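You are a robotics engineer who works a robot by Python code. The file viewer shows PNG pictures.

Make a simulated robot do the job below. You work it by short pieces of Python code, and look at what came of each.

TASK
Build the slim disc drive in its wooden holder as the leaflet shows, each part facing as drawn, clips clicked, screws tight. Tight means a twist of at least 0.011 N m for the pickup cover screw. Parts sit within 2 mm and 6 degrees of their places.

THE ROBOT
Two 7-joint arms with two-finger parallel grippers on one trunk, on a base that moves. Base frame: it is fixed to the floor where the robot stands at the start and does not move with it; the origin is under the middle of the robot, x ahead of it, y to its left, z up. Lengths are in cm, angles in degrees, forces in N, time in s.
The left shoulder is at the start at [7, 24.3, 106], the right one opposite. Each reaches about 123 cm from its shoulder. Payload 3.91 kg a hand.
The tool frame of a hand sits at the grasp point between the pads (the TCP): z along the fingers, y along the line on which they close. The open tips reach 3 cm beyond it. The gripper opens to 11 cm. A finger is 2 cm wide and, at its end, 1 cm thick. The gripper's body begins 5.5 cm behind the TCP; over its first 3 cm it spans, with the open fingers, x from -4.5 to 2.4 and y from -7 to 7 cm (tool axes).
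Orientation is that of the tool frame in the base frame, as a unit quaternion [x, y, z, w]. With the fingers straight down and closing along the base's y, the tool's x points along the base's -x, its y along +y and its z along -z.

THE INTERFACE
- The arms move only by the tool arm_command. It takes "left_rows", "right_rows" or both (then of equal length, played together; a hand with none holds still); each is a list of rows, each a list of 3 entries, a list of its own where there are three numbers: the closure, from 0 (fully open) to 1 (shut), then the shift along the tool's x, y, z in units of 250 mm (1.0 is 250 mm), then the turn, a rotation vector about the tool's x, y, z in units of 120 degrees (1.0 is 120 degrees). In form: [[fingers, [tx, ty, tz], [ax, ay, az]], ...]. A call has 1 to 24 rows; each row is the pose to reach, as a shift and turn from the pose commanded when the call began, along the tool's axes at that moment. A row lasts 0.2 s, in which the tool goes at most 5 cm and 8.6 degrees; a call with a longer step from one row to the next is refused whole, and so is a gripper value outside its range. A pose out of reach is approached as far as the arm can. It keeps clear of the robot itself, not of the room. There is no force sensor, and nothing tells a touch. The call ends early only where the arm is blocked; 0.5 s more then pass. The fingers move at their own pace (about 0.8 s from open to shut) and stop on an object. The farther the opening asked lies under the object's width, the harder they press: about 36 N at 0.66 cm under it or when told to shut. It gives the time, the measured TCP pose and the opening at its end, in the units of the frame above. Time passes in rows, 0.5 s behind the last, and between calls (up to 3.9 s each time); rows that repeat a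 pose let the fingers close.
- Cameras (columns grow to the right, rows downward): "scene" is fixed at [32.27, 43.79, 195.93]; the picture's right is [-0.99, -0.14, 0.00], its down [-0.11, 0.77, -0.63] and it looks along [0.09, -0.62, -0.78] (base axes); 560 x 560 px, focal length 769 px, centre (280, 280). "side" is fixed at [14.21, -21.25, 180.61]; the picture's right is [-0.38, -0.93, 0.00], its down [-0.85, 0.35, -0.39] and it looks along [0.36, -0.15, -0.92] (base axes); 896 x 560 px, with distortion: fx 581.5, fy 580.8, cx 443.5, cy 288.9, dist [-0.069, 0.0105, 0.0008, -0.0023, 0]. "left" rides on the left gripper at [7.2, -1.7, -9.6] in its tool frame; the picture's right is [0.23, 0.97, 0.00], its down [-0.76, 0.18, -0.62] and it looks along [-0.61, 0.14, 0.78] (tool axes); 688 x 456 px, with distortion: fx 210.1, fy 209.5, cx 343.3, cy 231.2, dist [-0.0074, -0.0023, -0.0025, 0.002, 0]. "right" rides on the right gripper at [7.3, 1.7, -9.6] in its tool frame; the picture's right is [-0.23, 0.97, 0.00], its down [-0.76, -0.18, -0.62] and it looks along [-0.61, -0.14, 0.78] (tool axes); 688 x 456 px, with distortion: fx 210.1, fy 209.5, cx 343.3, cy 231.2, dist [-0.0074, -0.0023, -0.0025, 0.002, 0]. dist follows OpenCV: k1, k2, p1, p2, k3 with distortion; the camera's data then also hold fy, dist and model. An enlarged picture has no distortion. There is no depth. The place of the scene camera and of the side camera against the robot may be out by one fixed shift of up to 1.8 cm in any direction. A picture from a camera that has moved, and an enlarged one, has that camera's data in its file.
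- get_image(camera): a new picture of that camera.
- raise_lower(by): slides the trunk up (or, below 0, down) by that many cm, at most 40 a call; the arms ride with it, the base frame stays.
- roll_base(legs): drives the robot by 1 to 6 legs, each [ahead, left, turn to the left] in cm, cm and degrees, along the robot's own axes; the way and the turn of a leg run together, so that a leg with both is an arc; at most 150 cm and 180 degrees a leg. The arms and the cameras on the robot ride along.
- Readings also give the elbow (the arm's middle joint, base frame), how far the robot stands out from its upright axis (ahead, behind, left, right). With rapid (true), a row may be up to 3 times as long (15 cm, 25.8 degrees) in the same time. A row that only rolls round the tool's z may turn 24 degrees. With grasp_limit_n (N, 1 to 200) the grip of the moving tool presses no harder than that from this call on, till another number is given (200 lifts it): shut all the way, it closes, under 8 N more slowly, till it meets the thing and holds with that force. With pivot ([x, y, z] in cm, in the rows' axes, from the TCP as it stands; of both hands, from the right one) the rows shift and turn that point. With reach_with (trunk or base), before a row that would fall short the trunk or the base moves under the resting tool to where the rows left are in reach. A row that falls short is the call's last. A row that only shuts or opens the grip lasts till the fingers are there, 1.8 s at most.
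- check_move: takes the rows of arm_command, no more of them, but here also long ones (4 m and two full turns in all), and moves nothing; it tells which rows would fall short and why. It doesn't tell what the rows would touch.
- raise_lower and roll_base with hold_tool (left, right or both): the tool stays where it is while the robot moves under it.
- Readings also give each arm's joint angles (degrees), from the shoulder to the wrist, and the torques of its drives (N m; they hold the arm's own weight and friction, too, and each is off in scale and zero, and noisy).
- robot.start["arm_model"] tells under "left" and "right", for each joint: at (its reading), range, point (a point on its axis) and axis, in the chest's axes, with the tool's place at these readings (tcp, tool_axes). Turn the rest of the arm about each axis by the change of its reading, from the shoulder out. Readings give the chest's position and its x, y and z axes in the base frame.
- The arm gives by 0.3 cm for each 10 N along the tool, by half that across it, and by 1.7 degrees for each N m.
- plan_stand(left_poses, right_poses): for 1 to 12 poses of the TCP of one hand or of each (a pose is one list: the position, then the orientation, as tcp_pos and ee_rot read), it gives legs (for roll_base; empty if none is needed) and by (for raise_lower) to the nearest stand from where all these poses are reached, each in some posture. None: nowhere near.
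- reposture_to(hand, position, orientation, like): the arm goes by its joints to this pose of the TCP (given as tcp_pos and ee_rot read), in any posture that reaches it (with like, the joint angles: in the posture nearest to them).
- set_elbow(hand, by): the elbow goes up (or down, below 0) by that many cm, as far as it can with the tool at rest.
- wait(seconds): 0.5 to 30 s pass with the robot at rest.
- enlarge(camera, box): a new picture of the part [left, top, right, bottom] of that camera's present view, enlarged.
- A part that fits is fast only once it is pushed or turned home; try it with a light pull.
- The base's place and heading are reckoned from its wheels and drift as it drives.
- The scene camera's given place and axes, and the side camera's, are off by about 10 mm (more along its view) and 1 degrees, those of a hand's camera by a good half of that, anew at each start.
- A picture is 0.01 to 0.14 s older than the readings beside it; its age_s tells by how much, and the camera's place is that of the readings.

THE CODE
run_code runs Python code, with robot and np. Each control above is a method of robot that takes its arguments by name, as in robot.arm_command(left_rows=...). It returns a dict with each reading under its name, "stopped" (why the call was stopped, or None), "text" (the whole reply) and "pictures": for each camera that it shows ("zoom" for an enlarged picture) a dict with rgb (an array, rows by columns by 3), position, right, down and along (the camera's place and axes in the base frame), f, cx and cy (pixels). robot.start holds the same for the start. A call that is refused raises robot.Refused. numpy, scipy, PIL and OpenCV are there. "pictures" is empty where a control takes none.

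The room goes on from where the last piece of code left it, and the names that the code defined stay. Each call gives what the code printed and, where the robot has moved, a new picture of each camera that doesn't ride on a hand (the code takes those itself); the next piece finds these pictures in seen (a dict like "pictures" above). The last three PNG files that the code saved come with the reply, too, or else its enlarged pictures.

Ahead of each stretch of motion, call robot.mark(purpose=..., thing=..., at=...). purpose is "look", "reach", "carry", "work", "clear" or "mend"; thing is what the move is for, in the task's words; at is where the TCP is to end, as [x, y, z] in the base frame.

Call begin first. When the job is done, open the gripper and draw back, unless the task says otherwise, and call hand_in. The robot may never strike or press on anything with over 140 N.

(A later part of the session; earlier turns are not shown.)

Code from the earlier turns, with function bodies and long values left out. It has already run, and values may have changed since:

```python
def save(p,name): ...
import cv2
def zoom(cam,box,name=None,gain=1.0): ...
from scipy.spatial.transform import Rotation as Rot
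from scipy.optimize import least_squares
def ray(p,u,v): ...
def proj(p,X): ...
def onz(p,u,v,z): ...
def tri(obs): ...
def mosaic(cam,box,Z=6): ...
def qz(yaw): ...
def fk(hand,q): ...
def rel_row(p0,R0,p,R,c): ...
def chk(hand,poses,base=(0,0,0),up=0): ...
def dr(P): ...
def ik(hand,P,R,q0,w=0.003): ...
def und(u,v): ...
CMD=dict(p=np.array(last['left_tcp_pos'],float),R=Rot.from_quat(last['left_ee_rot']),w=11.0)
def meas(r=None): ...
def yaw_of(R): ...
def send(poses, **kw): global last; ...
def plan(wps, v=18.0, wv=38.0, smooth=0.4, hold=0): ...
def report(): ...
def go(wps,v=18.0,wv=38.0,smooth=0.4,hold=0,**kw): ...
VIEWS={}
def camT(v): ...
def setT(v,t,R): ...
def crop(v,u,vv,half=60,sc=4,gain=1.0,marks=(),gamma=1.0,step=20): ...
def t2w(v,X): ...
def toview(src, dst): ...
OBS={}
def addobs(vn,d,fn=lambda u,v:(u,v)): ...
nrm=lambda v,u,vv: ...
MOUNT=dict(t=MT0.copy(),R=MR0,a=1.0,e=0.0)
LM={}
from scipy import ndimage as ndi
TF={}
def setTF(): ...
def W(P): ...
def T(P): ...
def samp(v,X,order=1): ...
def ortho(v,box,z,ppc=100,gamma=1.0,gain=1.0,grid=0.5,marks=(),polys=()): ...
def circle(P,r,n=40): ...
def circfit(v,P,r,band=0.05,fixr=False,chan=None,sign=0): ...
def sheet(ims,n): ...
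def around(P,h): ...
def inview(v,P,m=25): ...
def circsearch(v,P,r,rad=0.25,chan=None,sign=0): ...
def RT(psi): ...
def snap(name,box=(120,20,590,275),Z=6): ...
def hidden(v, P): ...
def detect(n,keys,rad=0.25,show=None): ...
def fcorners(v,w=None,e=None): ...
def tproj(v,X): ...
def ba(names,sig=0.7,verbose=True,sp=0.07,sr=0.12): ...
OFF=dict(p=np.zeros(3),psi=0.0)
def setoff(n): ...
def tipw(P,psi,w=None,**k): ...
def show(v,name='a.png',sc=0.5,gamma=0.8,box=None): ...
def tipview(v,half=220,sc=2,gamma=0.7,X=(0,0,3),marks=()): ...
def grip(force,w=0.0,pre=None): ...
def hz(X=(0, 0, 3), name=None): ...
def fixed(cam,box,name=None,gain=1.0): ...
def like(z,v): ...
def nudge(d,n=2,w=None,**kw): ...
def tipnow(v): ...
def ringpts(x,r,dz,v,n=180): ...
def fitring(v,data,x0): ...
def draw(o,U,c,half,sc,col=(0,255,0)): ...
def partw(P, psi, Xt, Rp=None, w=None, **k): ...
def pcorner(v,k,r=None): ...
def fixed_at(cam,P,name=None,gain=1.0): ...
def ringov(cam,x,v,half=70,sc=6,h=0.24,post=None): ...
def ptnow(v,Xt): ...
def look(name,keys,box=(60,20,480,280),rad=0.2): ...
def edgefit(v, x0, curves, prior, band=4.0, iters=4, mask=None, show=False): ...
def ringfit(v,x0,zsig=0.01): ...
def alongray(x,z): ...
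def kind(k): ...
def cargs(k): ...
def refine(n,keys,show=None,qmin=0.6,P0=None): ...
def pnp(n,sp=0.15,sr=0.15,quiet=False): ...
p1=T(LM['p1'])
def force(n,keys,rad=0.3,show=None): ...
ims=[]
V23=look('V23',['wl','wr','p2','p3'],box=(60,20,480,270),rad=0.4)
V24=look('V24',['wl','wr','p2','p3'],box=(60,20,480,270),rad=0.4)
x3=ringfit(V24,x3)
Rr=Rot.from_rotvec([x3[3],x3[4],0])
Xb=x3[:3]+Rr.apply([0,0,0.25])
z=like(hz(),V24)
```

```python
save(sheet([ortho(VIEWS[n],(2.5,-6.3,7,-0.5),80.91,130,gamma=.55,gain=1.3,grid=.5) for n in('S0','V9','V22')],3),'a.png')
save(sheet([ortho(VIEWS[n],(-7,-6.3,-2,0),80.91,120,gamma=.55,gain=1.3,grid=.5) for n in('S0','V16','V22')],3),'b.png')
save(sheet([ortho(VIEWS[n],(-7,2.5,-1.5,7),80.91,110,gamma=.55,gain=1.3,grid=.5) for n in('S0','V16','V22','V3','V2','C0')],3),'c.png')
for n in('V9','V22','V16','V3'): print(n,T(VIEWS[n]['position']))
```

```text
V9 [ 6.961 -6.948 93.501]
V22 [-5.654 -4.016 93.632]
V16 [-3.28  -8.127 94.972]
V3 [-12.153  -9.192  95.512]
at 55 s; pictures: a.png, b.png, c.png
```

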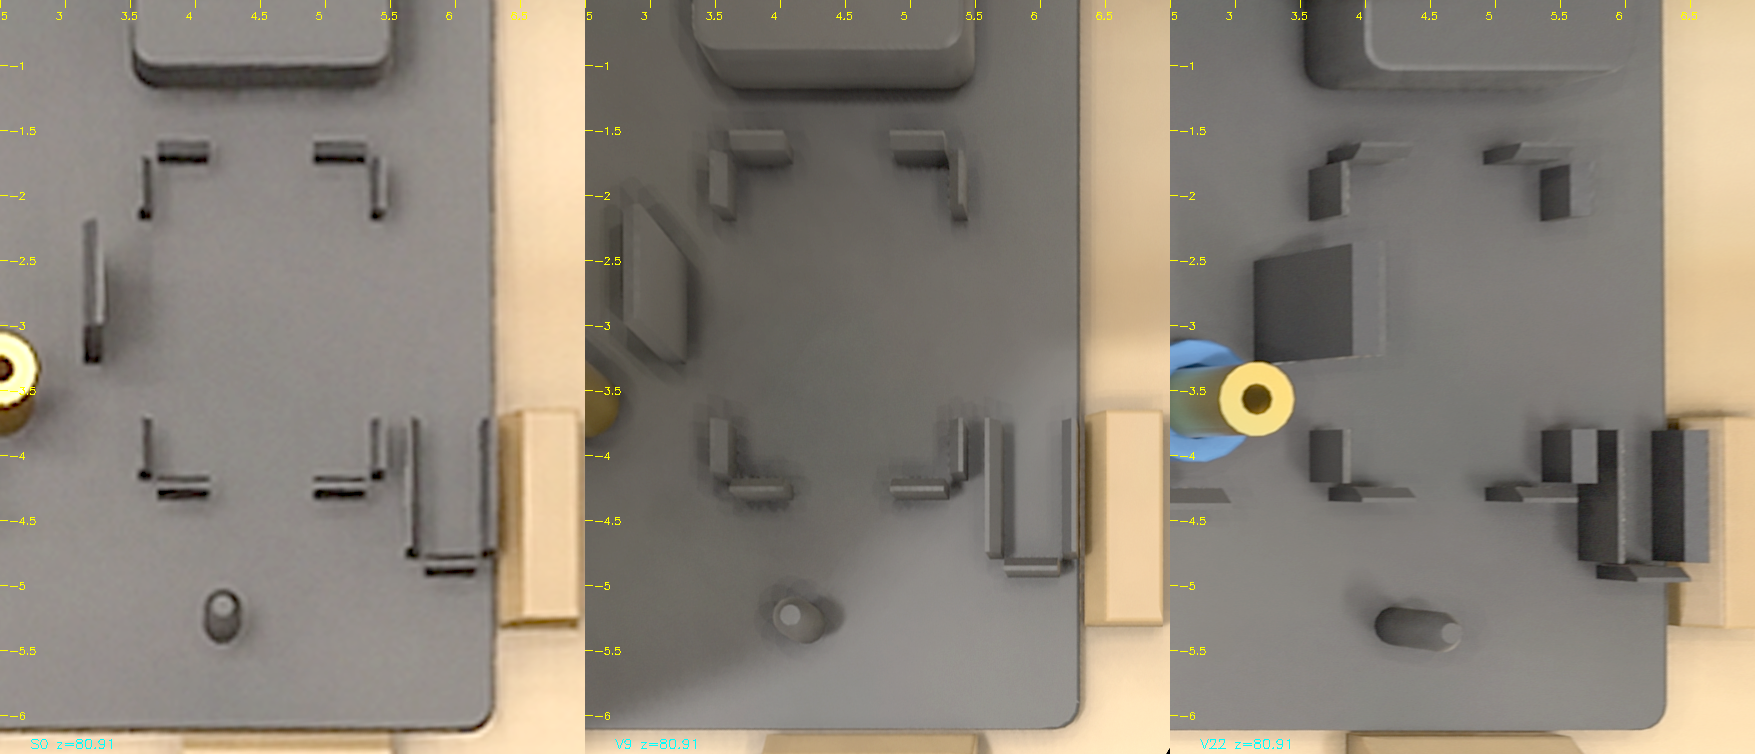

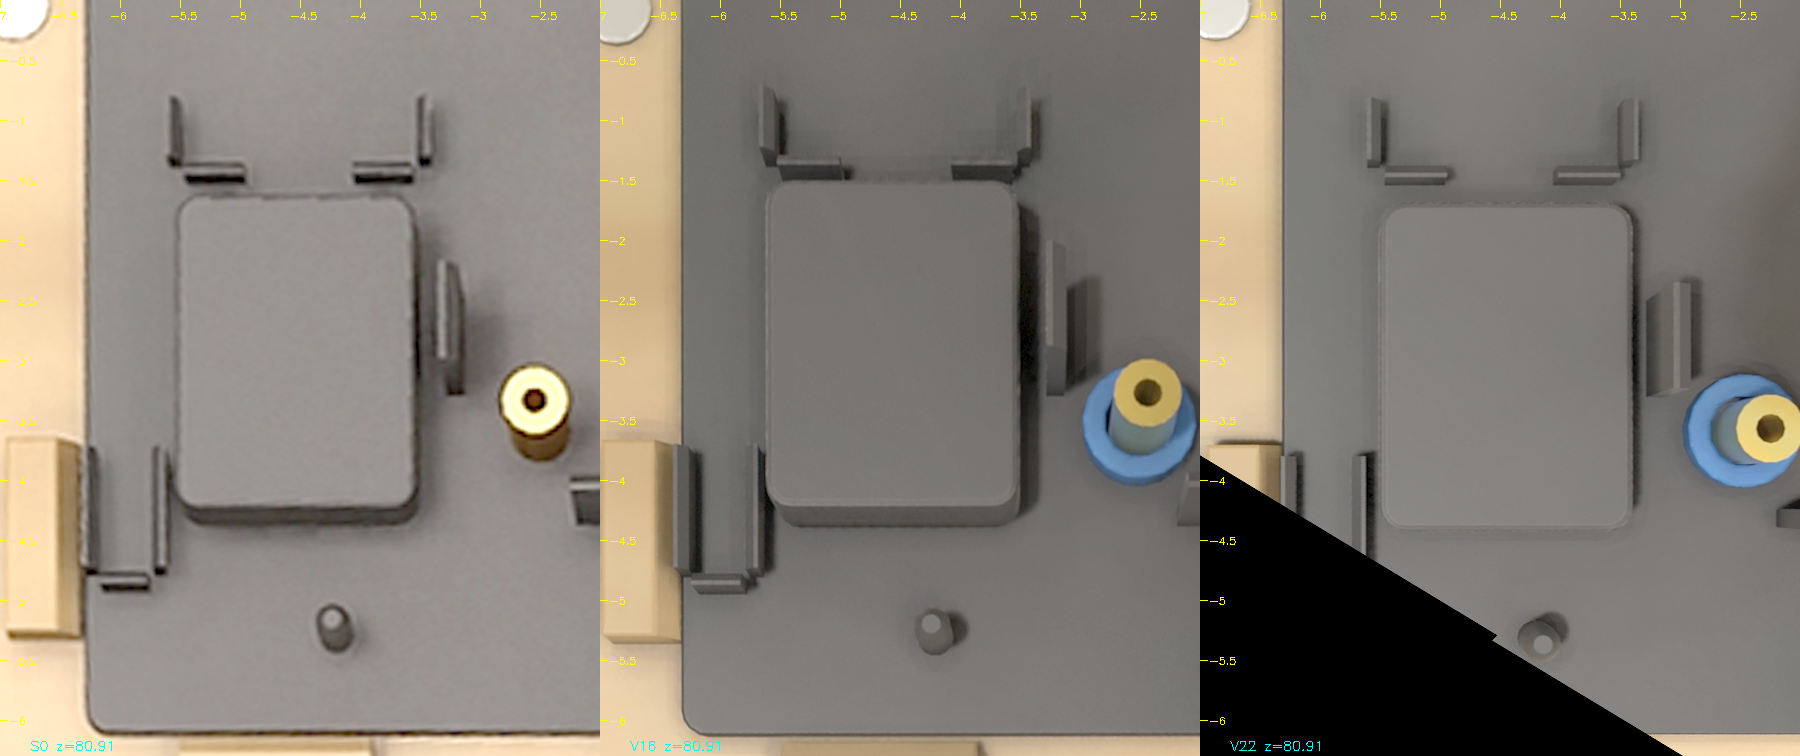

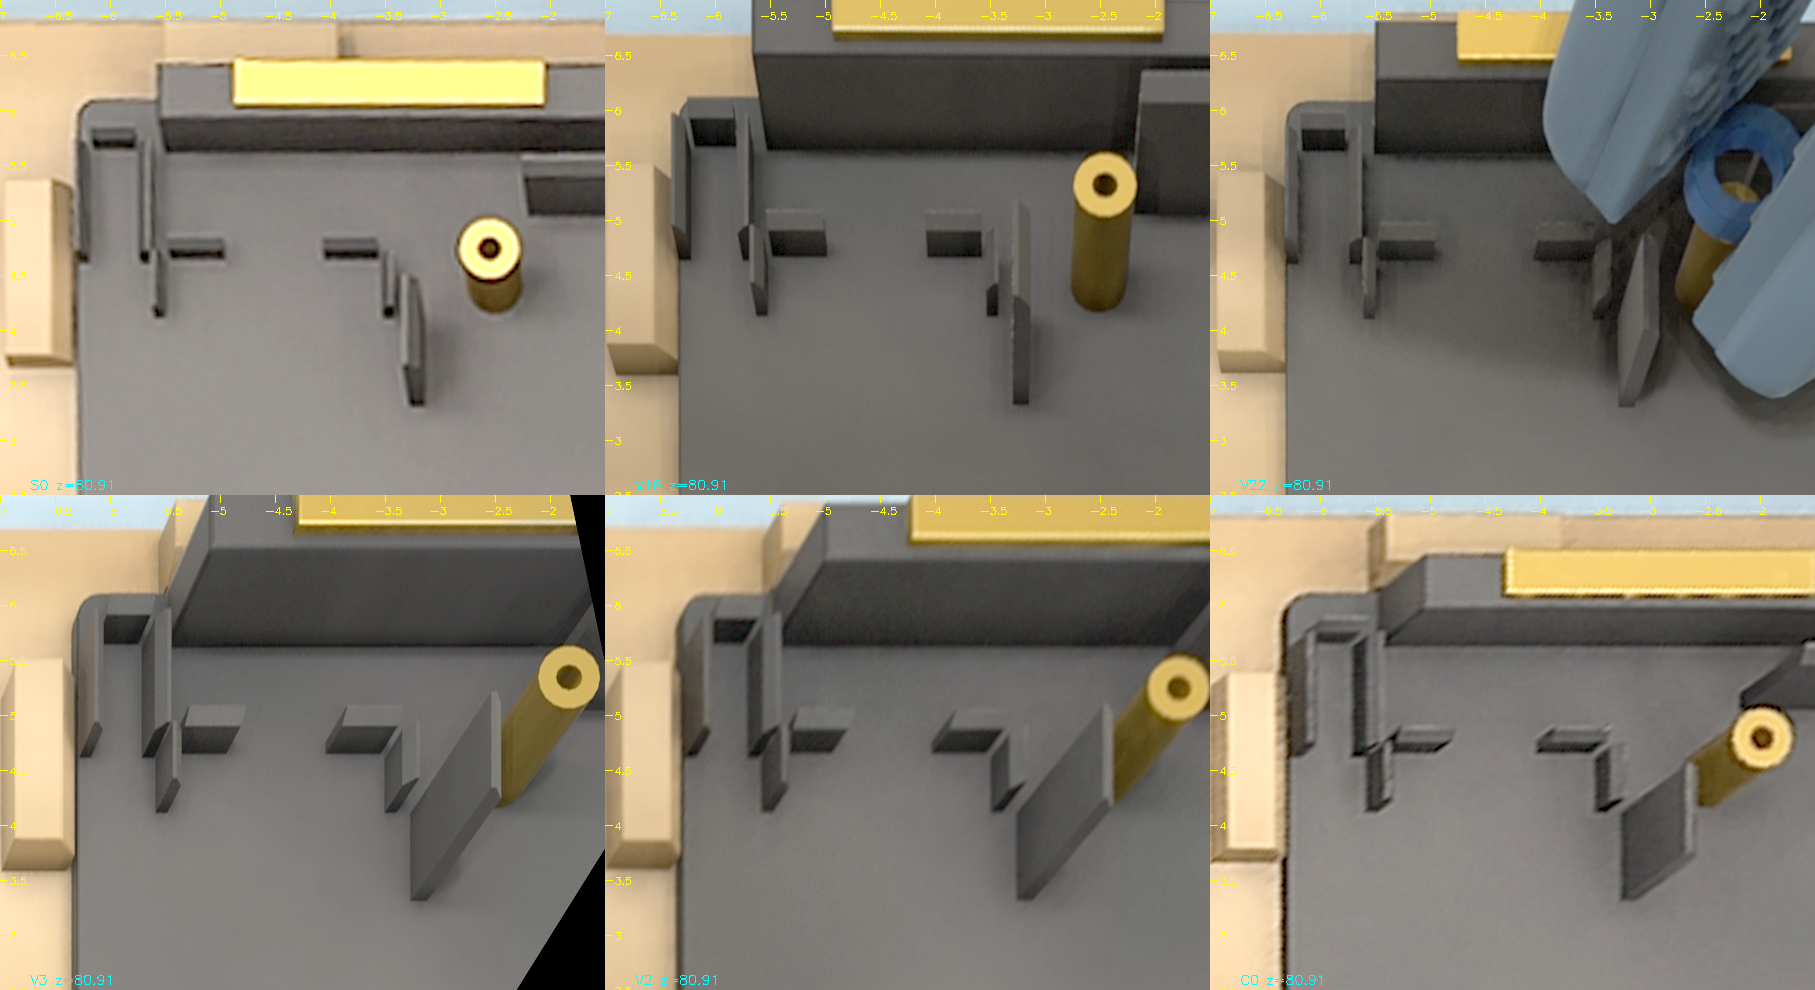

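```python
def Rz(a): return Rot.from_euler('z',a,degrees=True)
def boxedges(b,cam,sides='LRFB'):
    # b: dict(c=[x,y],yaw,w,l,z,t,m); thin plates use their outline as seen from cam (bench coordinates)
    R=Rz(b['yaw']); c=np.array([b['c'][0],b['c'][1],0.]); cl=R.inv().apply(np.array(cam)-c)
    w,l,m,z,t=b['w']/2,b['l']/2,b.get('m',0.1),b['z'],b.get('t',0)
    E={'L':((-w,-l+m),(-w,l-m),cl[0]<-w),'R':((w,-l+m),(w,l-m),cl[0]>w),'F':((-w+m,-l),(w-m,-l),cl[1]<-l),'B':((-w+m,l),(w-m,l),cl[1]>l)}
    out=[]
    for s in b.get('sides',sides):
        A,B,vis=E[s]; zz=z-t if vis else z
        n=int(np.clip(np.hypot(B[0]-A[0],B[1]-A[1])*6,6,30))
        out.append(c+R.apply(np.linspace([*A,zz],[*B,zz],n)))
    return out
def vismask(v,C):
    U=proj(v,C); H_,W_=v['rgb'].shape[:2]
    ok=(U[:,0]>15)&(U[:,0]<W_-15)&(U[:,1]>15)&(U[:,1]<H_-15)&((C-v['position'])@v['along']>1)
    Ui=np.clip(U,0,[W_-1,H_-1]).astype(int)
    for du in(-12,12):
        for dv in(-12,12): ok&=v['rgb'][np.clip(Ui[:,1]+dv,0,H_-1),np.clip(Ui[:,0]+du,0,W_-1)].max(-1)>0
    if 'tR' in v:
        c=MOUNT['t']; X=v['tR'].inv().apply(C-v['tp']); s=np.linspace(0,1,150)[:,None,None]; q=c+(X-c)*s; w=v['w']/2
        ay=np.abs(q[...,1])
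        h=(np.abs(q[...,0])<1.1)&(q[...,2]>-6)&(q[...,2]<3.0)&(ay>w-0.0)&(ay<w+np.where(q[...,2]>0.5,1.25,1.8))
        h|=(q[...,0]<2.6)&(q[...,2]<-5.3)&(ay<7)
        ok&=~h.any(0)
    return ok
def findedges(v,C,b,chan=None):
    U=proj(v,C); t=np.gradient(U,axis=0); t/=np.linalg.norm(t,axis=1)[:,None]+1e-9; nn=np.c_[t[:,1],-t[:,0]]
    ss=np.arange(-b-2,b+2.01,0.25); I=0
    for o in(-1.5,0,1.5):
        Q=(U[:,None,:]+t[:,None,:]*o+nn[:,None,:]*ss[None,:,None]).astype(np.float32)
        I=I+cv2.remap(v['rgb'],Q[...,0],Q[...,1],cv2.INTER_CUBIC).astype(float)/3
    if chan is not None: I=(I@np.array(chan,float))[...,None]
    G=np.linalg.norm(ndi.gaussian_filter1d(I,3,axis=1,order=1,mode='nearest'),axis=2)[:,8:-8]
    j=G.argmax(1); g=G.max(1); w=np.clip(g/max(0.5,np.percentile(g,60)),0,1)*(j>0)*(j<G.shape[1]-1)*vismask(v,C)
    return U+nn*ss[8:-8][j][:,None],nn,w
def mfit(views,model,x0,prior=None,bands=(6,4,2.5,2),verbose=True):
    # model(x,cam) -> polylines in bench coordinates
    x=np.array(x0,float); cams=[T(v['position']) for v in views]
    for b in bands:
        xr=x.copy()
        tg=[[findedges(v,W(C),b*(1 if 'tR' in v else 0.6)) for C in model(x,c)] for v,c in zip(views,cams)]
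        def f(x):
            out=[w*((proj(v,W(C))-E)*nn).sum(1)*(1 if 'tR' in v else 1.5) for v,c,t in zip(views,cams,tg) for C,(E,nn,w) in zip(model(x,c),t)]
            return np.concatenate(out+([np.atleast_1d(prior(x))] if prior else []))
        s=least_squares(f,x,loss='cauchy',f_scale=0.7,x_scale='jac'); x=s.x
    r=s.fun[s.fun!=0]
    if verbose: print('  fit',x,'n',len(r),'med',round(float(np.median(np.abs(r))),2))
    return x
BOX={}
def fitbox(name,views,free=('x','y','yaw','w','l','z'),bands=(6,4,2.5,2),**b):
    b=dict(BOX.get(name,{}),**b); keys=list(free)
    def mk(x):
        d=dict(b); d['c']=list(d['c'])
        for k,val in zip(keys,x):
            if k=='x': d['c'][0]=val
            elif k=='y': d['c'][1]=val
            else: d[k]=val
        return d
    x0=[b['c'][0] if k=='x' else b['c'][1] if k=='y' else b[k] for k in keys]
    print(name,end=''); x=mfit([VIEWS[n] if isinstance(n,str) else n for n in views],lambda x,c:boxedges(mk(x),c),x0,prior=lambda x:(x-x0)/np.array([5. if k=='yaw' else .3 for k in keys]),bands=bands)
    BOX[name]=mk(x); return BOX[name]
def boxpoly(b,z=None):
    w,l=b['w']/2,b['l']/2; return np.array([b['c'][0],b['c'][1],0])+Rz(b['yaw']).apply([[sx*w,sy*l,b['z'] if z is None else z] for sx,sy in((-1,-1),(1,-1),(1,1),(-1,1))])
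G0=['S0','C0','V1','V2']
fitbox('pcb',G0,c=[-24.0,1.88],yaw=-0.5,w=1.9,l=6.0,z=80.36,t=0.1)
fitbox('conn',G0,c=[-24.0,4.12],yaw=-0.5,w=1.5,l=0.7,z=80.72,t=0,m=0.08)
fitbox('chip',G0,c=[-24.0,1.1],yaw=-0.5,w=1.3,l=1.3,z=80.48,t=0.12)
fitbox('pink',G0,c=[-22.2,3.0],yaw=0,w=1.1,l=4.4,z=81.06,t=0)
fitbox('lplate',G0,c=[-24.35,-4.35],yaw=-2.3,w=1.6,l=2.4,z=80.55,t=0,m=0.2)
fitbox('lever',G0,c=[-24.25,-5.07],yaw=-2.3,w=0.36,l=1.0,z=80.87,t=0,m=0.05)
fitbox('frame',G0+['V3'],c=[-15.3,2.5],yaw=2.5,w=6.2,l=9.2,z=81.15,t=0.1,m=0.7)
fitbox('matL',G0,c=[-19.25,5.0],yaw=0,w=18.6,l=23.2,z=80.26,t=0,m=0.6,bands=(20,10,5,3,2))
ims=[]
for n in('S0','V1','V2'): ims.append(ortho(VIEWS[n],(-29.5,-7.5,-9,17.5),80.3,30,grid=2,polys=[boxpoly(b) for b in BOX.values()]))
save(sheet(ims,3),'a.png')
```

```text
pcb  fit [-23.997   1.864  -0.486   1.915   6.022  80.389] n 273 med 0.06
connTraceback (most recent call last):
  File "code72", line 67, in <module>
    fitbox('conn',G0,c=[-24.0,4.12],yaw=-0.5,w=1.5,l=0.7,z=80.72,t=0,m=0.08)
    ~~~~~~^^^^^^^^^^^^^^^^^^^^^^^^^^^^^^^^^^^^^^^^^^^^^^^^^^^^^^^^^^^^^^^^^^
  File "code72", line 61, in fitbox
    print(name,end=''); x=mfit([VIEWS[n] if isinstance(n,str) else n for n in views],lambda x,c:boxedges(mk(x),c),x0,prior=lambda x:(x-x0)/np.array([5. if k=='yaw' else .3 for k in keys]),bands=bands)
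                          ~~~~^^^^^^^^^^^^^^^^^^^^^^^^^^^^^^^^^^^^^^^^^^^^^^^^^^^^^^^^^^^^^^^^^^^^^^^^^^^^^^^^^^^^^^^^^^^^^^^^^^^^^^^^^^^^^^^^^^^^^^^^^^^^^^^^^^^^^^^^^^^^^^^^^^^^^^^^^^^^^^^^^^^^^^^^^^
  File "code72", line 46, in mfit
    s=least_squares(f,x,loss='cauchy',f_scale=0.7,x_scale='jac'); x=s.x
  File "code72", line 44, in f
    out=[w*((proj(v,W(C))-E)*nn).sum(1)*(1 if 'tR' in v else 1.5) for v,c,t in zip(views,cams,tg) for C,(E,nn,w) in zip(model(x,c),t)]
             ~~~~~~~~~~~~^~
ValueError: operands could not be broadcast together with shapes (30,2) (6,2)
at 55 s; pictures: none, as the robot has not moved
```

```python
def boxedges(b,cam,sides='LRFB'):
    R=Rz(b['yaw']); c=np.array([b['c'][0],b['c'][1],0.]); cl=R.inv().apply(np.array(cam)-c)
    w,l,m,z,t=b['w']/2,b['l']/2,b.get('m',0.1),b['z'],b.get('t',0)
    E={'L':((-w,-l+m),(-w,l-m),cl[0]<-w),'R':((w,-l+m),(w,l-m),cl[0]>w),'F':((-w+m,-l),(w-m,-l),cl[1]<-l),'B':((-w+m,l),(w-m,l),cl[1]>l)}
    out=[]
    for s in b.get('sides',sides):
        A,B,vis=E[s]; zz=z-t if vis else z
        out.append(c+R.apply(np.linspace([*A,zz],[*B,zz],b.get('n',14))))
    return out
fitbox('pcb',G0,c=[-24.0,1.88],yaw=-0.5,w=1.9,l=6.0,z=80.36,t=0.12,n=20)
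fitbox('conn',G0,c=[-24.0,4.12],yaw=-0.5,w=1.5,l=0.7,z=80.72,t=0,m=0.08,n=8)
fitbox('chip',G0,c=[-24.0,1.1],yaw=-0.5,w=1.3,l=1.3,z=80.48,t=0.12,n=8)
fitbox('pink',G0,c=[-22.2,3.0],yaw=0,w=1.1,l=4.4,z=81.06,t=0)
fitbox('lplate',G0,c=[-24.35,-4.35],yaw=-2.3,w=1.6,l=2.4,z=80.55,t=0,m=0.2)
fitbox('lever',G0,c=[-24.25,-5.07],yaw=-2.3,w=0.36,l=1.0,z=80.87,t=0,m=0.05,n=6)
fitbox('frame',G0+['V3'],c=[-15.3,2.5],yaw=2.5,w=6.2,l=9.2,z=81.15,t=0.1,m=0.7,n=24,bands=(12,6,4,2.5,2))
fitbox('matL',G0,c=[-19.25,5.0],yaw=0,w=18.6,l=23.2,z=80.26,t=0,m=0.6,n=30,bands=(20,10,5,3,2))
ims=[]
for n in('S0','V1','V2'): ims.append(ortho(VIEWS[n],(-29.5,-7.5,-9,17.5),80.3,30,grid=2,polys=[boxpoly(b) for b in BOX.values()]))
save(sheet(ims,3),'a.png')
```

```text
pcb  fit [-23.997   1.863  -0.49    1.909   6.017  80.399] n 276 med 0.08
conn  fit [-23.981   4.068  -0.569   1.507   0.707  80.771] n 120 med 0.17
chip  fit [-24.006   1.063  -0.482   1.314   1.312  80.533] n 102 med 0.12
pink  fit [-22.217   3.01    0.015   1.107   4.427  81.061] n 212 med 0.14
lplate  fit [-24.362  -4.356  -2.647   1.591   2.4    80.494] n 204 med 0.12
lever  fit [-24.193  -5.064  -2.439   0.356   0.965  80.844] n 102 med 0.06
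frame  fit [-15.329   2.464   2.474   6.158   9.174  81.223] n 398 med 0.24
matL  fit [-19.621   4.959   0.041  18.788  23.119  80.253] n 342 med 0.17
at 55 s; pictures: a.png
```

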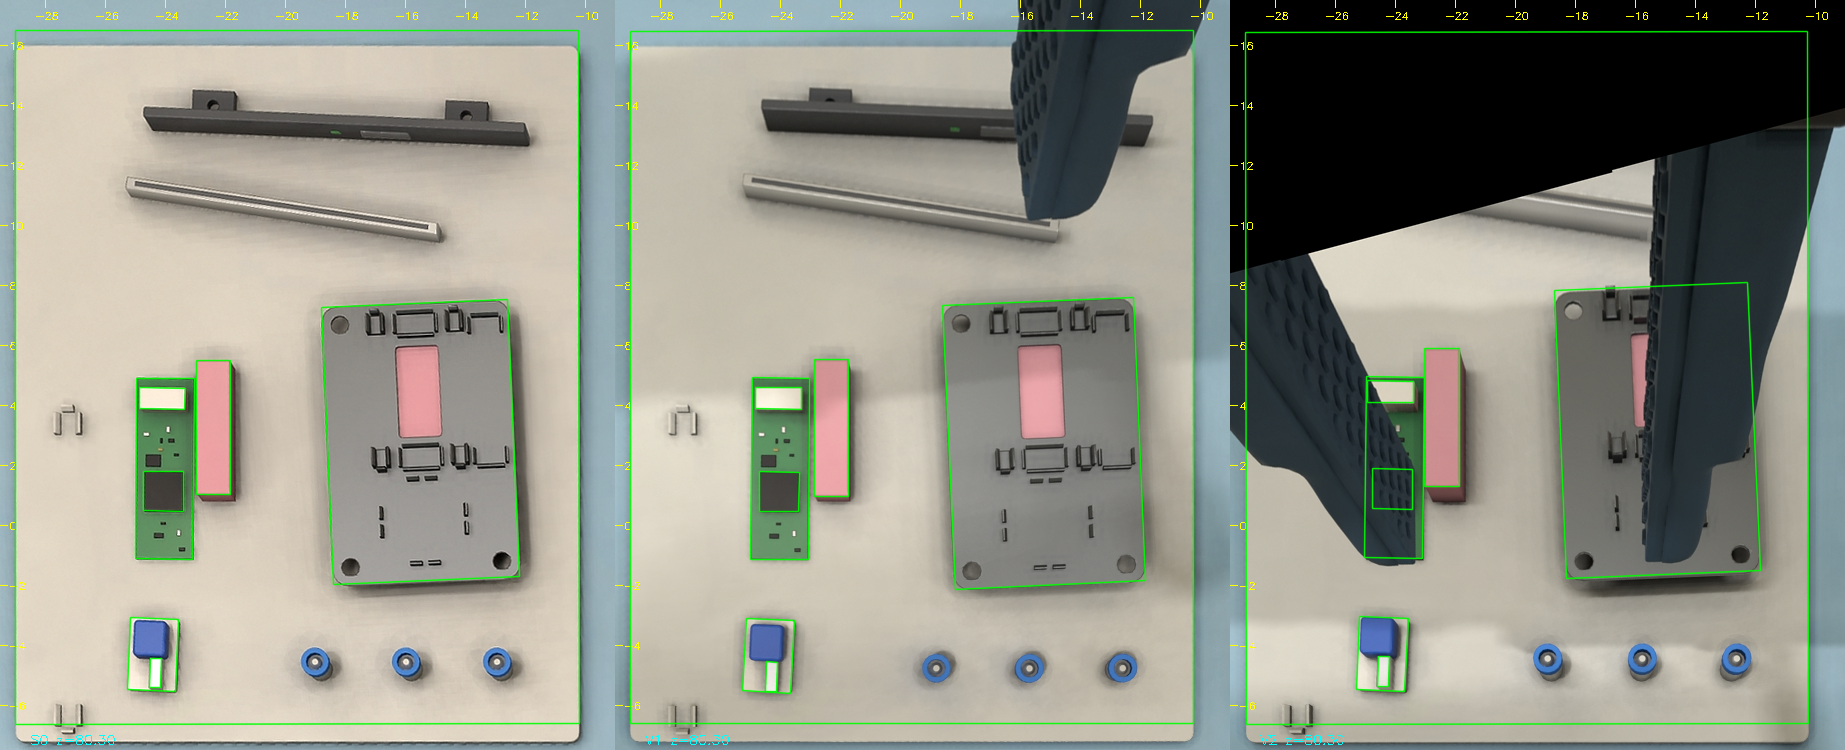

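```python
fitbox('matL',G0,c=[-19.62,4.4],yaw=0,w=18.79,l=23.2,z=80.26,t=0,m=0.6,n=30,bands=(8,5,3,2))
fitbox('base',G0+['V9'],c=[0,0],yaw=0,w=12.6,l=12.2,z=80.91,t=0.1,m=2.7,n=20,sides='LRF',free=('x','y','yaw','w','z'))
fitbox('gold',G0+['V9'],c=[-3.4,5.9],yaw=0,w=2.8,l=0.36,z=81.75,t=0.04,m=0.05,n=10)
ims=[ortho(VIEWS[n],(7.5,-9,31,18),80.26,34,grid=1) for n in('S0','C0')]
save(sheet(ims,2),'a.png')
```

```text
matL  fit [-19.62    4.404   0.03   18.789  23.211  80.252] n 416 med 0.12
base  fit [-0.006 -0.011  0.024 12.614 80.916] n 266 med 0.25
gold  fit [-3.405  5.892 -0.109  2.776  0.362 81.889] n 191 med 0.06
at 55 s; pictures: a.png
```

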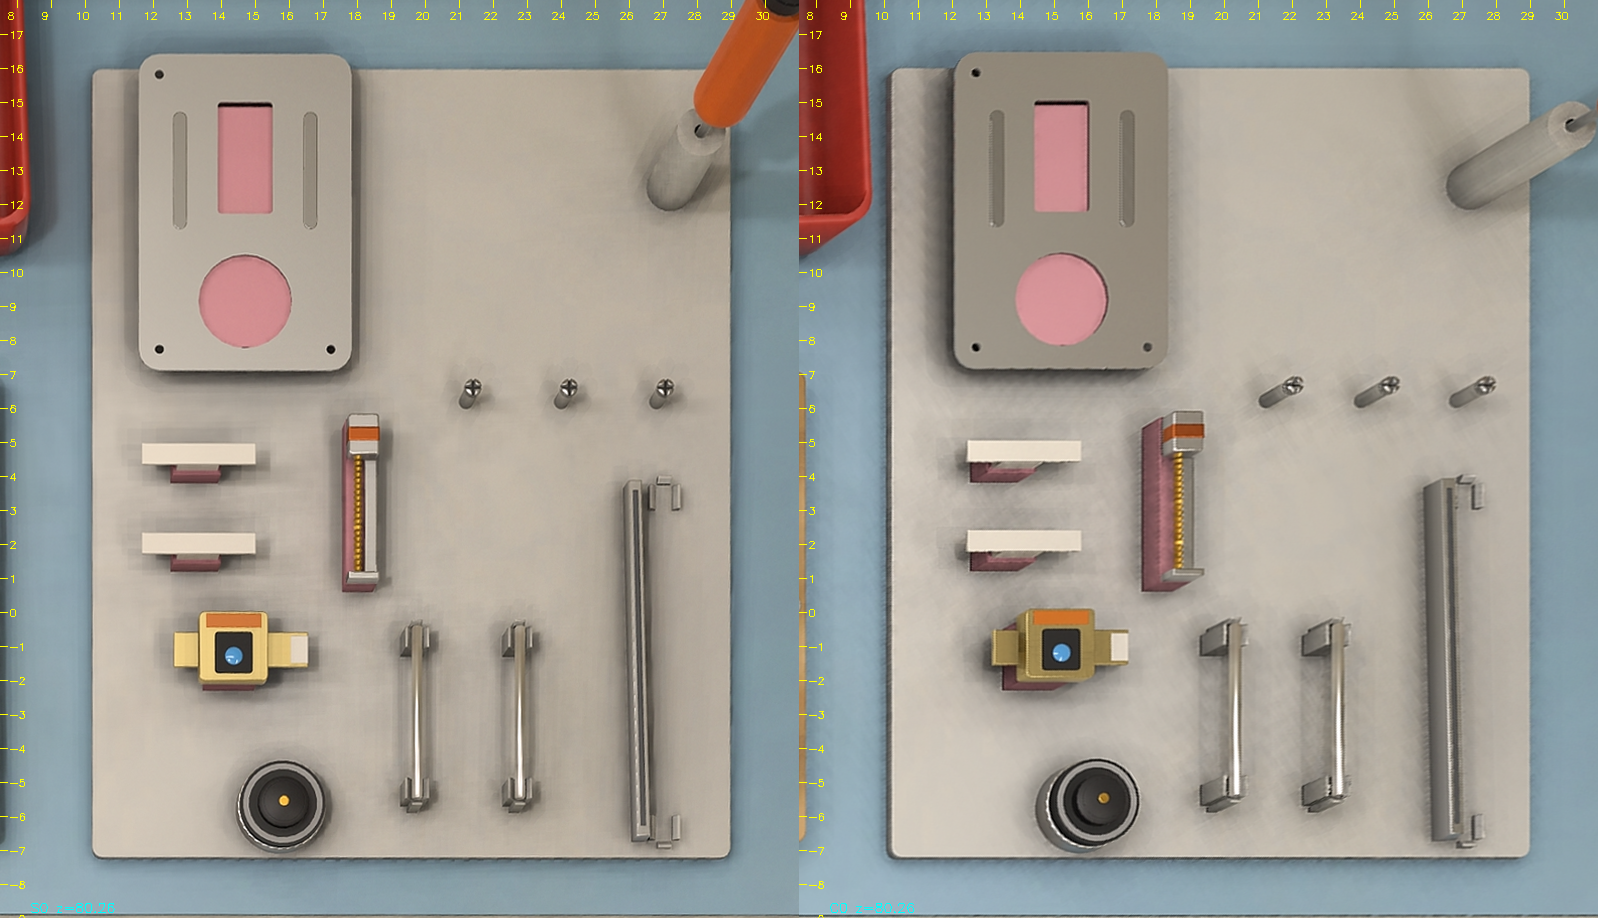

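```python
BOX['matR']=dict(BOX['matL'],c=[19.6,4.4],yaw=0); fitbox('matR',['S0','C0','V16','V22'],free=('x','y','yaw','w','z'),sides='LRF')
def epnp(n,boxes,circ=(),bands=(14,8,4,2.5),sp=0.15,sr=0.15,rad=0.4,chk=False):
    v=VIEWS[n]
    def cam(d):
        R=Rot.from_rotvec(np.radians(d[3:]))*v['R']; p=v['tcp']+d[:3]; return p+R.apply(MOUNT['t']),R*MOUNT['R'],p,R
    def apply(d):
        t,R,p,Rt=cam(d); setT(v,t,R); v['tp'],v['tR']=p,Rt
    # start from the commanded pose with the last known offset
    d=np.r_[0.5*(v['cmd'][0]+TF['R'].apply(OFF['p'])-v['tcp']),0,0,0]; apply(d)
    for key in [k for k in OBS if k[0]==n]: OBS.pop(key)
    for it,b in enumerate(bands):
        if it in(0,2) and circ:
            for key in [k for k in OBS if k[0]==n]: OBS.pop(key)
            detect(n,circ,rad if it==0 else 0.08)
        ks=[k for (m,k) in OBS if m==n]
        Cs=[(nm,W(C)) for nm in boxes for C in boxedges(BOX[nm],T(v['position']))]
        Cs=[(nm,C) for nm,C in Cs if vismask(v,C).sum()>=3]
        tg=[findedges(v,C,b) for nm,C in Cs]
        def f(d,parts=False):
            apply(d)
            out=[w*((proj(v,C)-E)*nn).sum(1)/1.0 for (nm,C),(E,nn,w) in zip(Cs,tg)]
            out+=[(proj(v,LM[k])-OBS[(n,k)])/0.4 for k in ks]
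            if parts: return out
            return np.concatenate(out+[d[:3]/sp,d[3:]/sr])
        s=least_squares(f,d,loss='cauchy',f_scale=max(1.0,b/3)); d=s.x
    out=f(d,True); rep={}
    for (nm,C),o in zip(Cs,out): rep.setdefault(nm,[]).append(round(float(np.median(np.abs(o[o!=0]))),1) if (o!=0).any() else None)
    for k,o in zip(ks,out[len(Cs):]): rep[k]=round(float(np.linalg.norm(o)*0.4),1)
    sd=np.sqrt(np.diag(np.linalg.inv(s.jac.T@s.jac)))
    print(n,rep,'sd',sd[:3].max().round(3))
    tip=tipnow(v); ct=T(v['cmd'][0]+v['cmd'][1].apply([0,0,3]))
    print('  tip',tip,'psi %.2f'%(yaw_of(v['tR'])-TF['yaw']),'axis',TF['R'].inv().apply(v['tR'].apply([0,0,1]))[:2]*57.3,'tip-cmdtip',tip-ct,'true-read',TF['R'].inv().apply(d[:3]),d[3:])
for n in('V14','V18','V21'): epnp(n,['pcb','chip','conn','pink','lplate','frame','matL'])
for n in('V16','V22'): epnp(n,['base','gold','matL','matR'],['wl','wr','p2','p3'] if n=='V22' else ['wl','p1','p2'])
b=BOX['lplate']; Lg=np.array([*b['c'],0])+Rz(b['yaw']).apply([0.06,-0.095,0]); Lg[2]=80.60; Lpsi=90+b['yaw']
OFF['p']=np.array([-0.17,-0.11,0.07]); OFF['psi']=0
robot.mark(purpose='reach',thing='eject latch',at=list(W(Lg+[0,0,3])))
go([dict(p=CMD['p']+[0,0,2.0],v=7),tipw([-22.5,-3.8,84.0],Lpsi-8,3.0,wv=41),tipw([Lg[0],Lg[1],82.2],Lpsi,3.0,v=7),tipw(Lg+[0,0,0.1],Lpsi,3.0,v=3.5)])
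```

```text
matR  fit [19.58   4.4    0.021 18.752 80.278] n 231 med 0.24
V14 {'pcb': [0.6, 0.6, 0.2, 0.2], 'chip': [0.8, 0.4, 0.9, 0.8], 'conn': [0.7, 0.0, 0.0, 0.3], 'pink': [0.0, 0.1, 0.7, 0.1], 'lplate': [0.0, 0.2, 0.5, 0.7], 'frame': [0.9, 0.2], 'matL': [0.6, 1.1, 0.3]} sd 0.01
  tip [-12.679  -4.752  81.122] psi -44.83 axis [ 0.002 -0.189] tip-cmdtip [-0.074 -0.071  0.142] true-read [ 0.082 -0.042  0.082] [ 0.079  0.172 -0.056]
V18 {'pcb': [0.7, 0.4, 0.0, 1.0], 'chip': [0.7, 0.2, 0.9, 0.6], 'conn': [0.2, 0.0, 0.2, 0.2], 'pink': [0.0, 0.3, 0.6, 0.1], 'lplate': [1.5, 0.0, 0.1, 0.9], 'frame': [1.2, 0.0, 0.2, None], 'matL': [0.3, 0.8, 0.1, 0.5]} sd 0.007
  tip [-15.888  -4.85   80.998] psi -44.89 axis [-9.321  9.117] tip-cmdtip [-0.157 -0.127  0.039] true-read [-0.022 -0.034 -0.051] [0.001 0.139 0.023]
V21 {'pcb': [0.5, 0.6, 0.0, 1.5], 'chip': [0.5, 0.2, 1.0, 1.2], 'conn': [0.2, 0.2, 0.5, 0.5], 'pink': [0.1, 0.0, 0.5, 0.2], 'lplate': [1.3, 0.2, 0.4, 1.1], 'frame': [1.3, 0.5], 'matL': [0.5, 0.2, 0.2]} sd 0.006
  tip [-15.764  -4.783  80.943] psi -44.94 axis [-3.612  3.369] tip-cmdtip [-0.082 -0.081  0.077] true-read [ 0.071 -0.07  -0.118] [-0.026 -0.064 -0.088]
V16 {'base': [0.2, 1.5, 0.0], 'gold': [1.8, 0.7, 0.2, 0.1], 'matL': [0.2], 'matR': [0.3, 0.3], 'wl': 2.8, 'p1': 0.1, 'p2': 0.7} sd 0.006
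  tip [ 2.656 -3.63  82.141] psi -44.70 axis [  8.021 -10.24 ] tip-cmdtip [-0.089 -0.12   0.167] true-read [ 0.072 -0.089 -0.137] [ 0.224  0.07  -0.021]
V22 {'base': [0.4, 0.4, 0.5], 'gold': [2.4, 0.7], 'matL': [0.4, 0.2], 'matR': [0.3], 'wl': 2.1, 'wr': 2.1, 'p2': 1.0, 'p3': 0.2} sd 0.003
  tip [-2.504  4.526 82.   ] psi -44.71 axis [-4.739  8.618] tip-cmdtip [-0.122 -0.081  0.072] true-read [ 0.108 -0.027 -0.045] [0.107 0.017 0.169]
t 59.4 tcp [49.95 -8.11 83.8 ] yaw 62.26 w 2.95 | meas-cmd [-0.068  0.155  0.17 ] rot [0.098 0.059 0.183] | elbow [62.4, 40.71, 106.68] q [69.2, 42.7, -93.5, 132.3, -113.6, 87.3, -8.8] tq [43.78, 3.37, 22.83, 11.4, -0.25, 0.31, -0.23]
at 59 s; pictures: scene, side
```

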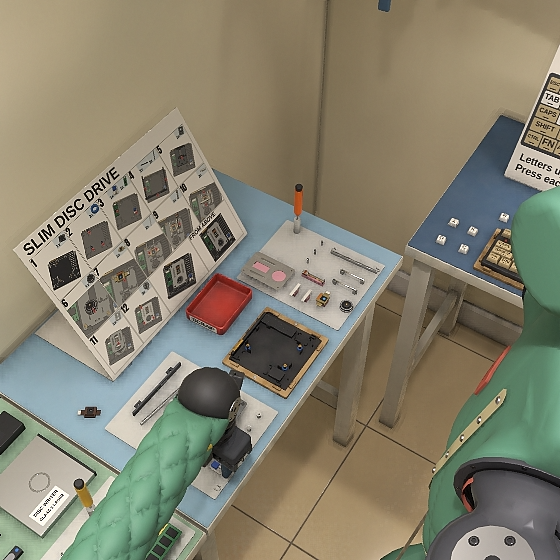

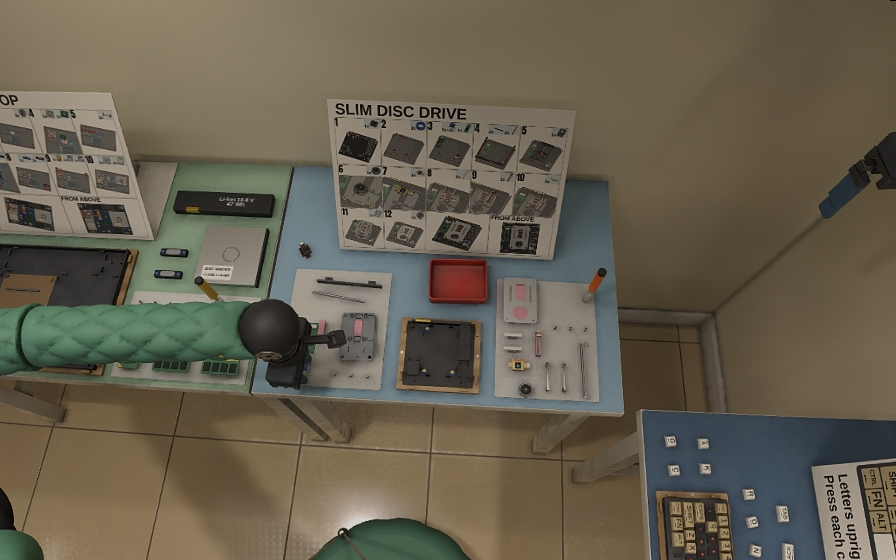

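```python
V25=snap('V25',(60,20,620,280)); epnp('V25',['pcb','chip','conn','pink','lplate','frame','matL'])
print(Lg-tipnow(V25)); show(V25)
```

```text
V25 {'pcb': [0.2, 0.6, 0.5, 0.5], 'chip': [0.4, 0.1, 0.0, 0.6], 'conn': [0.1, 0.6, 0.0, 0.2], 'pink': [1.0, 0.5, 0.7, 0.2], 'lplate': [1.3, 0.7, 1.1, 1.0], 'frame': [0.3, 0.2, 0.4], 'matL': [0.2, 0.2]} sd 0.005
  tip [-24.302  -4.471  80.731] psi 87.53 axis [0.073 0.139] tip-cmdtip [-0.166 -0.127  0.101] true-read [-0.059 -0.006 -0.069] [-0.223 -0.154 -0.003]
[-0.004  0.017 -0.131]
at 59 s; pictures: a.png
```

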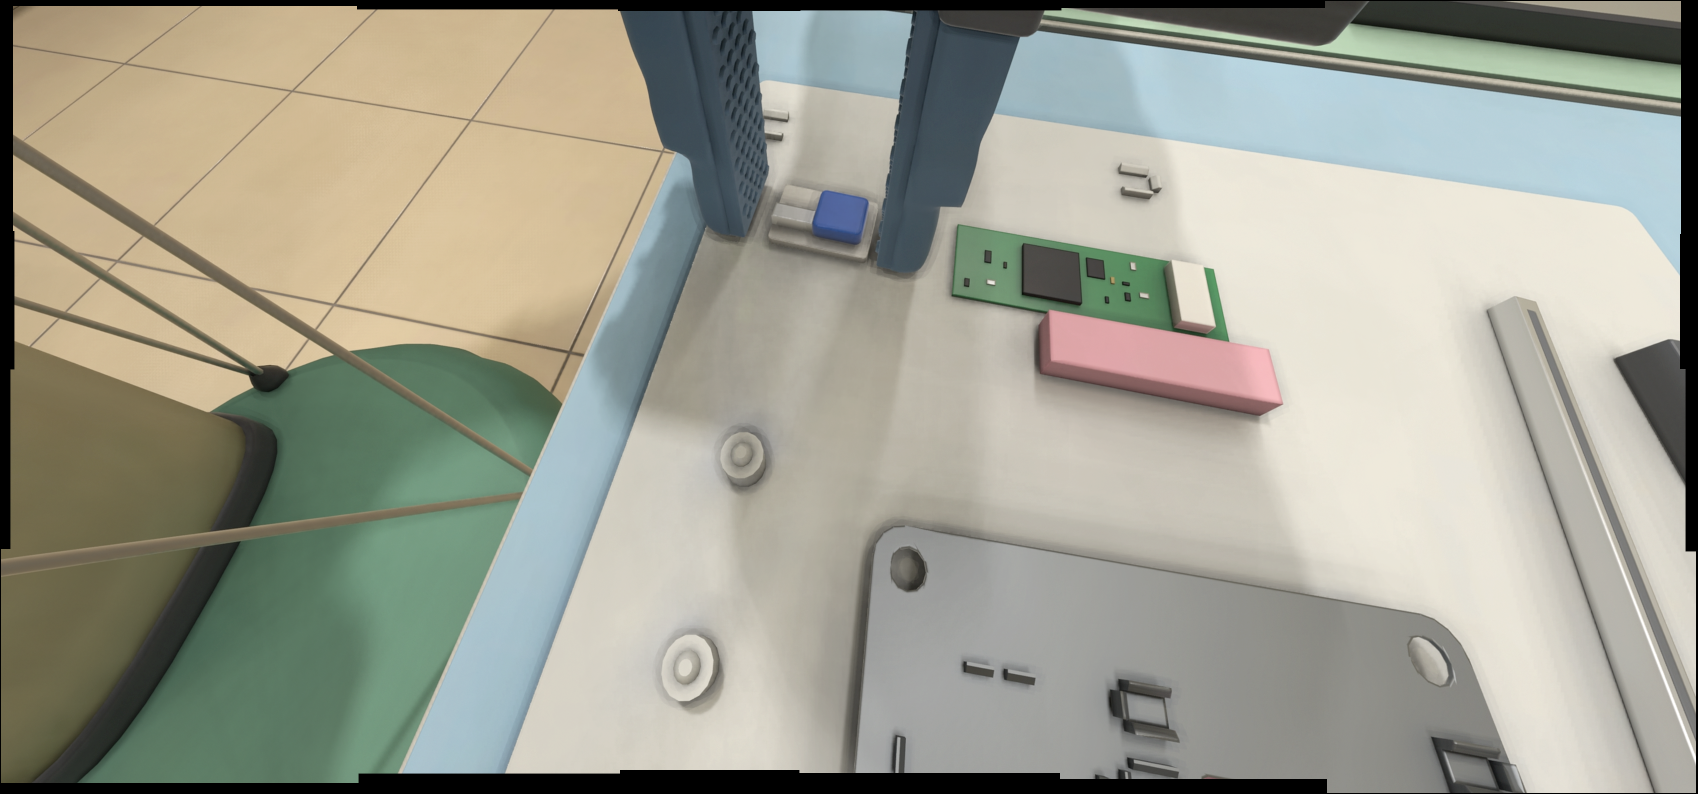

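```python
p=CMD['p']+[0,0,-0.16]
send([(p,CMD['R'],3.0)]*2+[(p,CMD['R'],1.95)],grasp_limit_n=10); report()
V26=snap('V26',(200,80,480,260)); epnp('V26',['pcb','chip','conn','pink','frame','matL'])
BOX['lever2']=dict(BOX['lever']); fitbox('lever2',['V26'],free=('x','y','yaw'),sides='LRB')
BOX['lplate2']=dict(BOX['lplate'],t=0.24); fitbox('lplate2',['V26'],free=('x','y','yaw'),sides='LRF',m=0.3)
save(tipview(V26,200,2,marks=proj(V26,W(np.r_[boxpoly(BOX['lplate2']),boxpoly(BOX['lever2'])]))),'a.png')
```

```text
t 61.0 tcp [50.09 -8.26 83.48] yaw 62.36 w 2.14 | meas-cmd [0.072 0.005 0.01 ] rot [0.294 0.177 0.281] | elbow [62.41, 40.61, 106.84] q [69.0, 42.7, -93.6, 132.1, -113.6, 87.4, -8.8] tq [43.8, 3.37, 23.48, 13.21, -0.29, 0.23, -0.31]
V26 {'pcb': [0.2, 0.8, 0.3, 0.3], 'chip': [0.2, 0.0, 0.0, 0.7], 'conn': [0.1, 0.3, 0.3, 0.2], 'pink': [0.8, 0.4, 0.1], 'frame': [0.1], 'matL': [0.4, 0.2]} sd 0.007
  tip [-24.337  -4.503  80.498] psi 87.45 axis [-0.162  0.029] tip-cmdtip [-0.201 -0.16   0.028] true-read [-0.157 -0.223  0.018] [-0.16  -0.273 -0.181]
lever2  fit [-24.195  -5.102  -2.515] n 21 med 0.01
lplate2  fit [-24.435  -4.37    1.428] n 30 med 0.31
at 61 s; pictures: scene, side, a.png
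```

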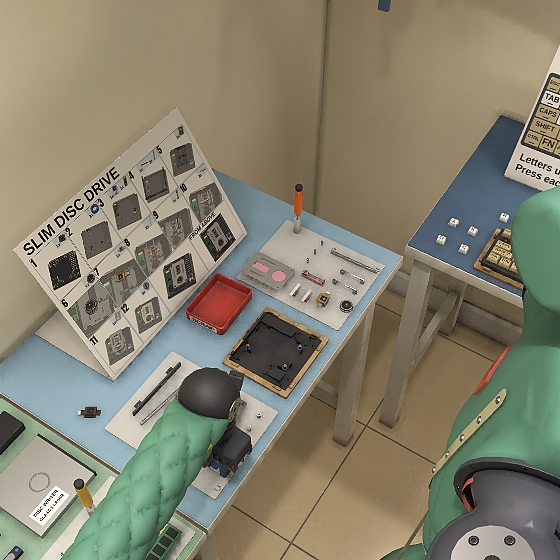

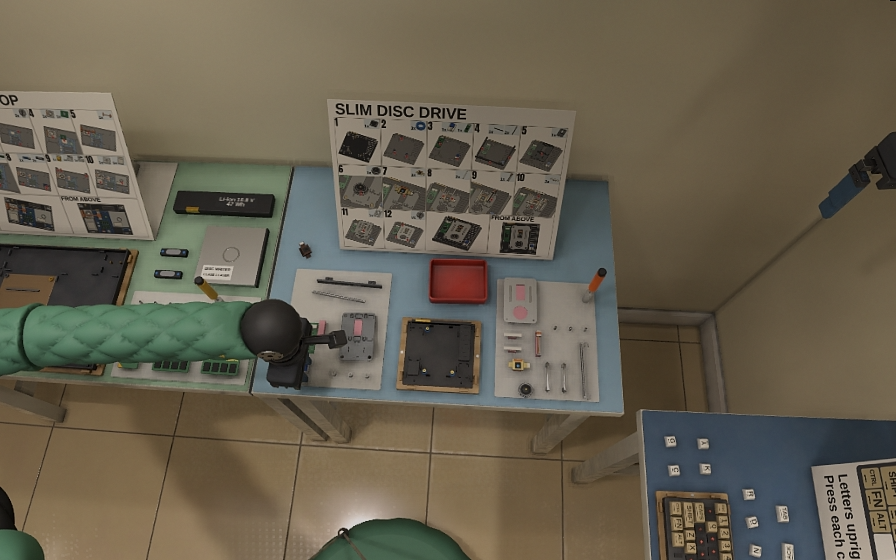

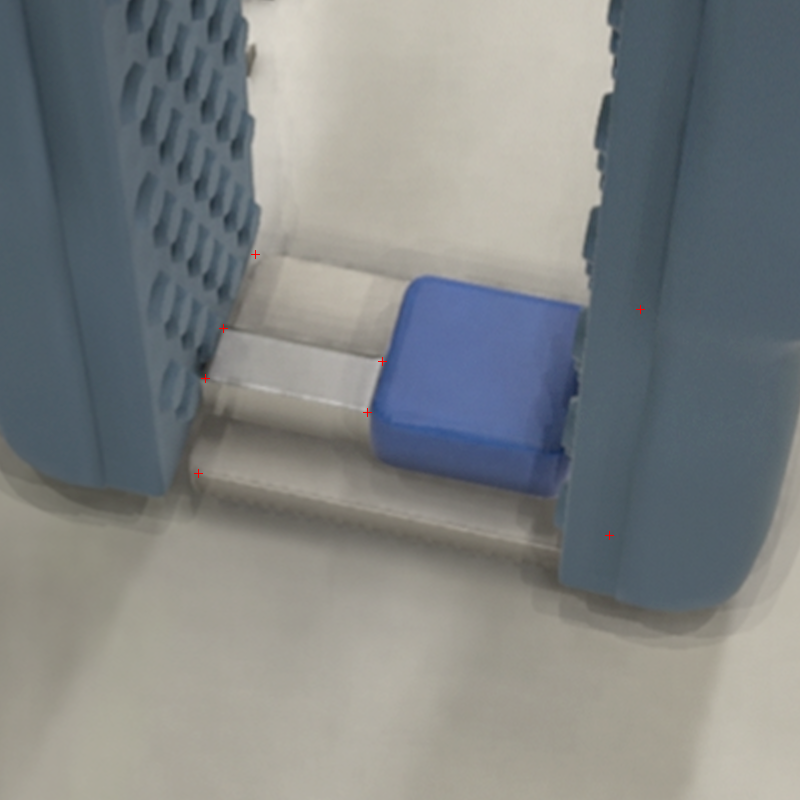

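```python
def inhand(v,P,yaw): return v['tR'].inv().apply(W(P)-v['tp']), v['tR'].inv()*TF['R']*Rz(yaw)
def placew(H,P,yaw,w=None,**k):
    R=Rz(-OFF['psi'])*TF['R']*Rz(yaw)*H[1].inv(); d=dict(p=W(np.array(P,float)-OFF['p'])-R.apply(H[0]),R=R,**k)
    if w is not None: d['w']=w
    return d
def partnow(v,H):
    R=TF['R'].inv()*v['tR']*H[1]; return T(v['tp']+v['tR'].apply(H[0])), R.as_euler('zyx',degrees=True)
b=BOX['lever2']; Lrel=Rz(-BOX['lplate']['yaw']).apply(np.r_[np.array(BOX['lever']['c'])-BOX['lplate']['c'],0]); print(Lrel)
Pl=np.r_[b['c'],80.26]-Rz(b['yaw']).apply(Lrel)
HL=inhand(V26,Pl,b['yaw']); print(HL[0])
Lseat=np.array([4.51,-3.01,80.91])
OFF['p']=np.array([-0.17,-0.12,0.08])
robot.mark(purpose='carry',thing='eject latch into its seat',at=list(W([4.55,-3.1,84.6])))
go([dict(p=CMD['p']+[0,0,1.6],v=6),placew(HL,[-21,-4.2,83.6],-2),placew(HL,[3.8,-3.05,83.6],0,v=18),placew(HL,Lseat+[0,0,1.7],0,v=6),placew(HL,Lseat+[0,0,0.62],0,v=3)])
```

```text
[ 0.202 -0.699  0.   ]
[-0.033 -0.107  3.238]
t 64.3 tcp [ 38.77 -34.76  84.77] yaw 64.58 w 2.13 | meas-cmd [-0.144  0.176  0.082] rot [-0.041  0.151 -0.113] | elbow [63.43, 9.3, 102.68] q [68.9, 8.8, -92.5, 114.7, -111.6, 93.4, 8.8] tq [50.69, -5.16, 27.72, 11.66, -0.34, 0.08, -0.45]
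at 64 s; pictures: scene, side
```

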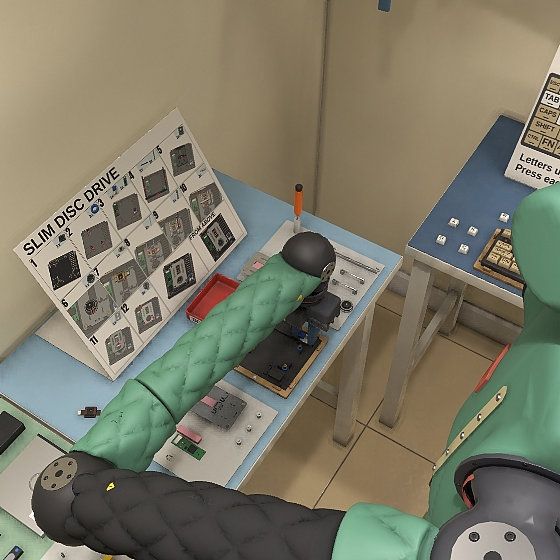

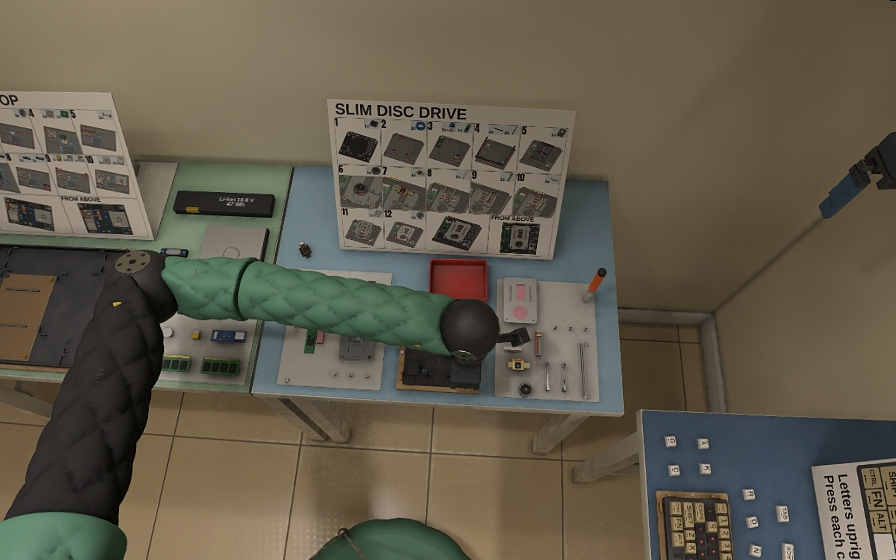

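```python
V27=snap('V27',(60,20,620,280)); epnp('V27',['base','gold','matR'],['p2','p3','p1','sp'])
P,e=partnow(V27,HL); print('latch',P-Lseat,e)
BOX['lever2'].update(c=list((P+Rz(e[0]).apply(Lrel))[:2]),yaw=e[0],z=P[2]+0.584); print(BOX['lever2']); fitbox('lever2',['V27'],free=('x','y','yaw'),bands=(4,2.5,2))
seat=[[3.66,-4.24,81.16],[5.36,-4.24,81.16],[5.36,-1.78,81.16],[3.66,-1.78,81.16]]
save(ortho(V27,(2.3,-6,7.3,0),81.16,150,gamma=.6,polys=[seat,boxpoly(BOX['lever2']),boxpoly(dict(c=P[:2],yaw=e[0],w=1.6,l=2.4,z=P[2]+0.24))]),'a.png'); show(V27,'b.png')
```

```text
V27 {'base': [0.6, 0.2], 'gold': [0.1, None, 0.5], 'matR': [0.3, 0.4], 'p3': 2.1, 'p1': 4.5} sd 0.012
  tip [ 4.515 -3.317 81.647] psi 89.87 axis [-0.244  0.076] tip-cmdtip [-0.199 -0.32  -0.041] true-read [-0.097 -0.118 -0.123] [ 0.091 -0.234  0.017]
latch [-0.029 -0.2    0.499] [-0.096  0.081  0.054]
{'c': [np.float64(4.681659615053829), np.float64(-3.909000373725597)], 'yaw': np.float64(-0.09594428106809492), 'w': np.float64(0.35574883721769507), 'l': np.float64(0.9654094782353607), 'z': np.float64(81.99329099448518), 't': 0, 'm': 0.05, 'n': 6, 'sides': 'LRB'}
lever2  fit [ 4.724 -3.907  0.979] n 19 med 0.14
at 64 s; pictures: a.png, b.png
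```

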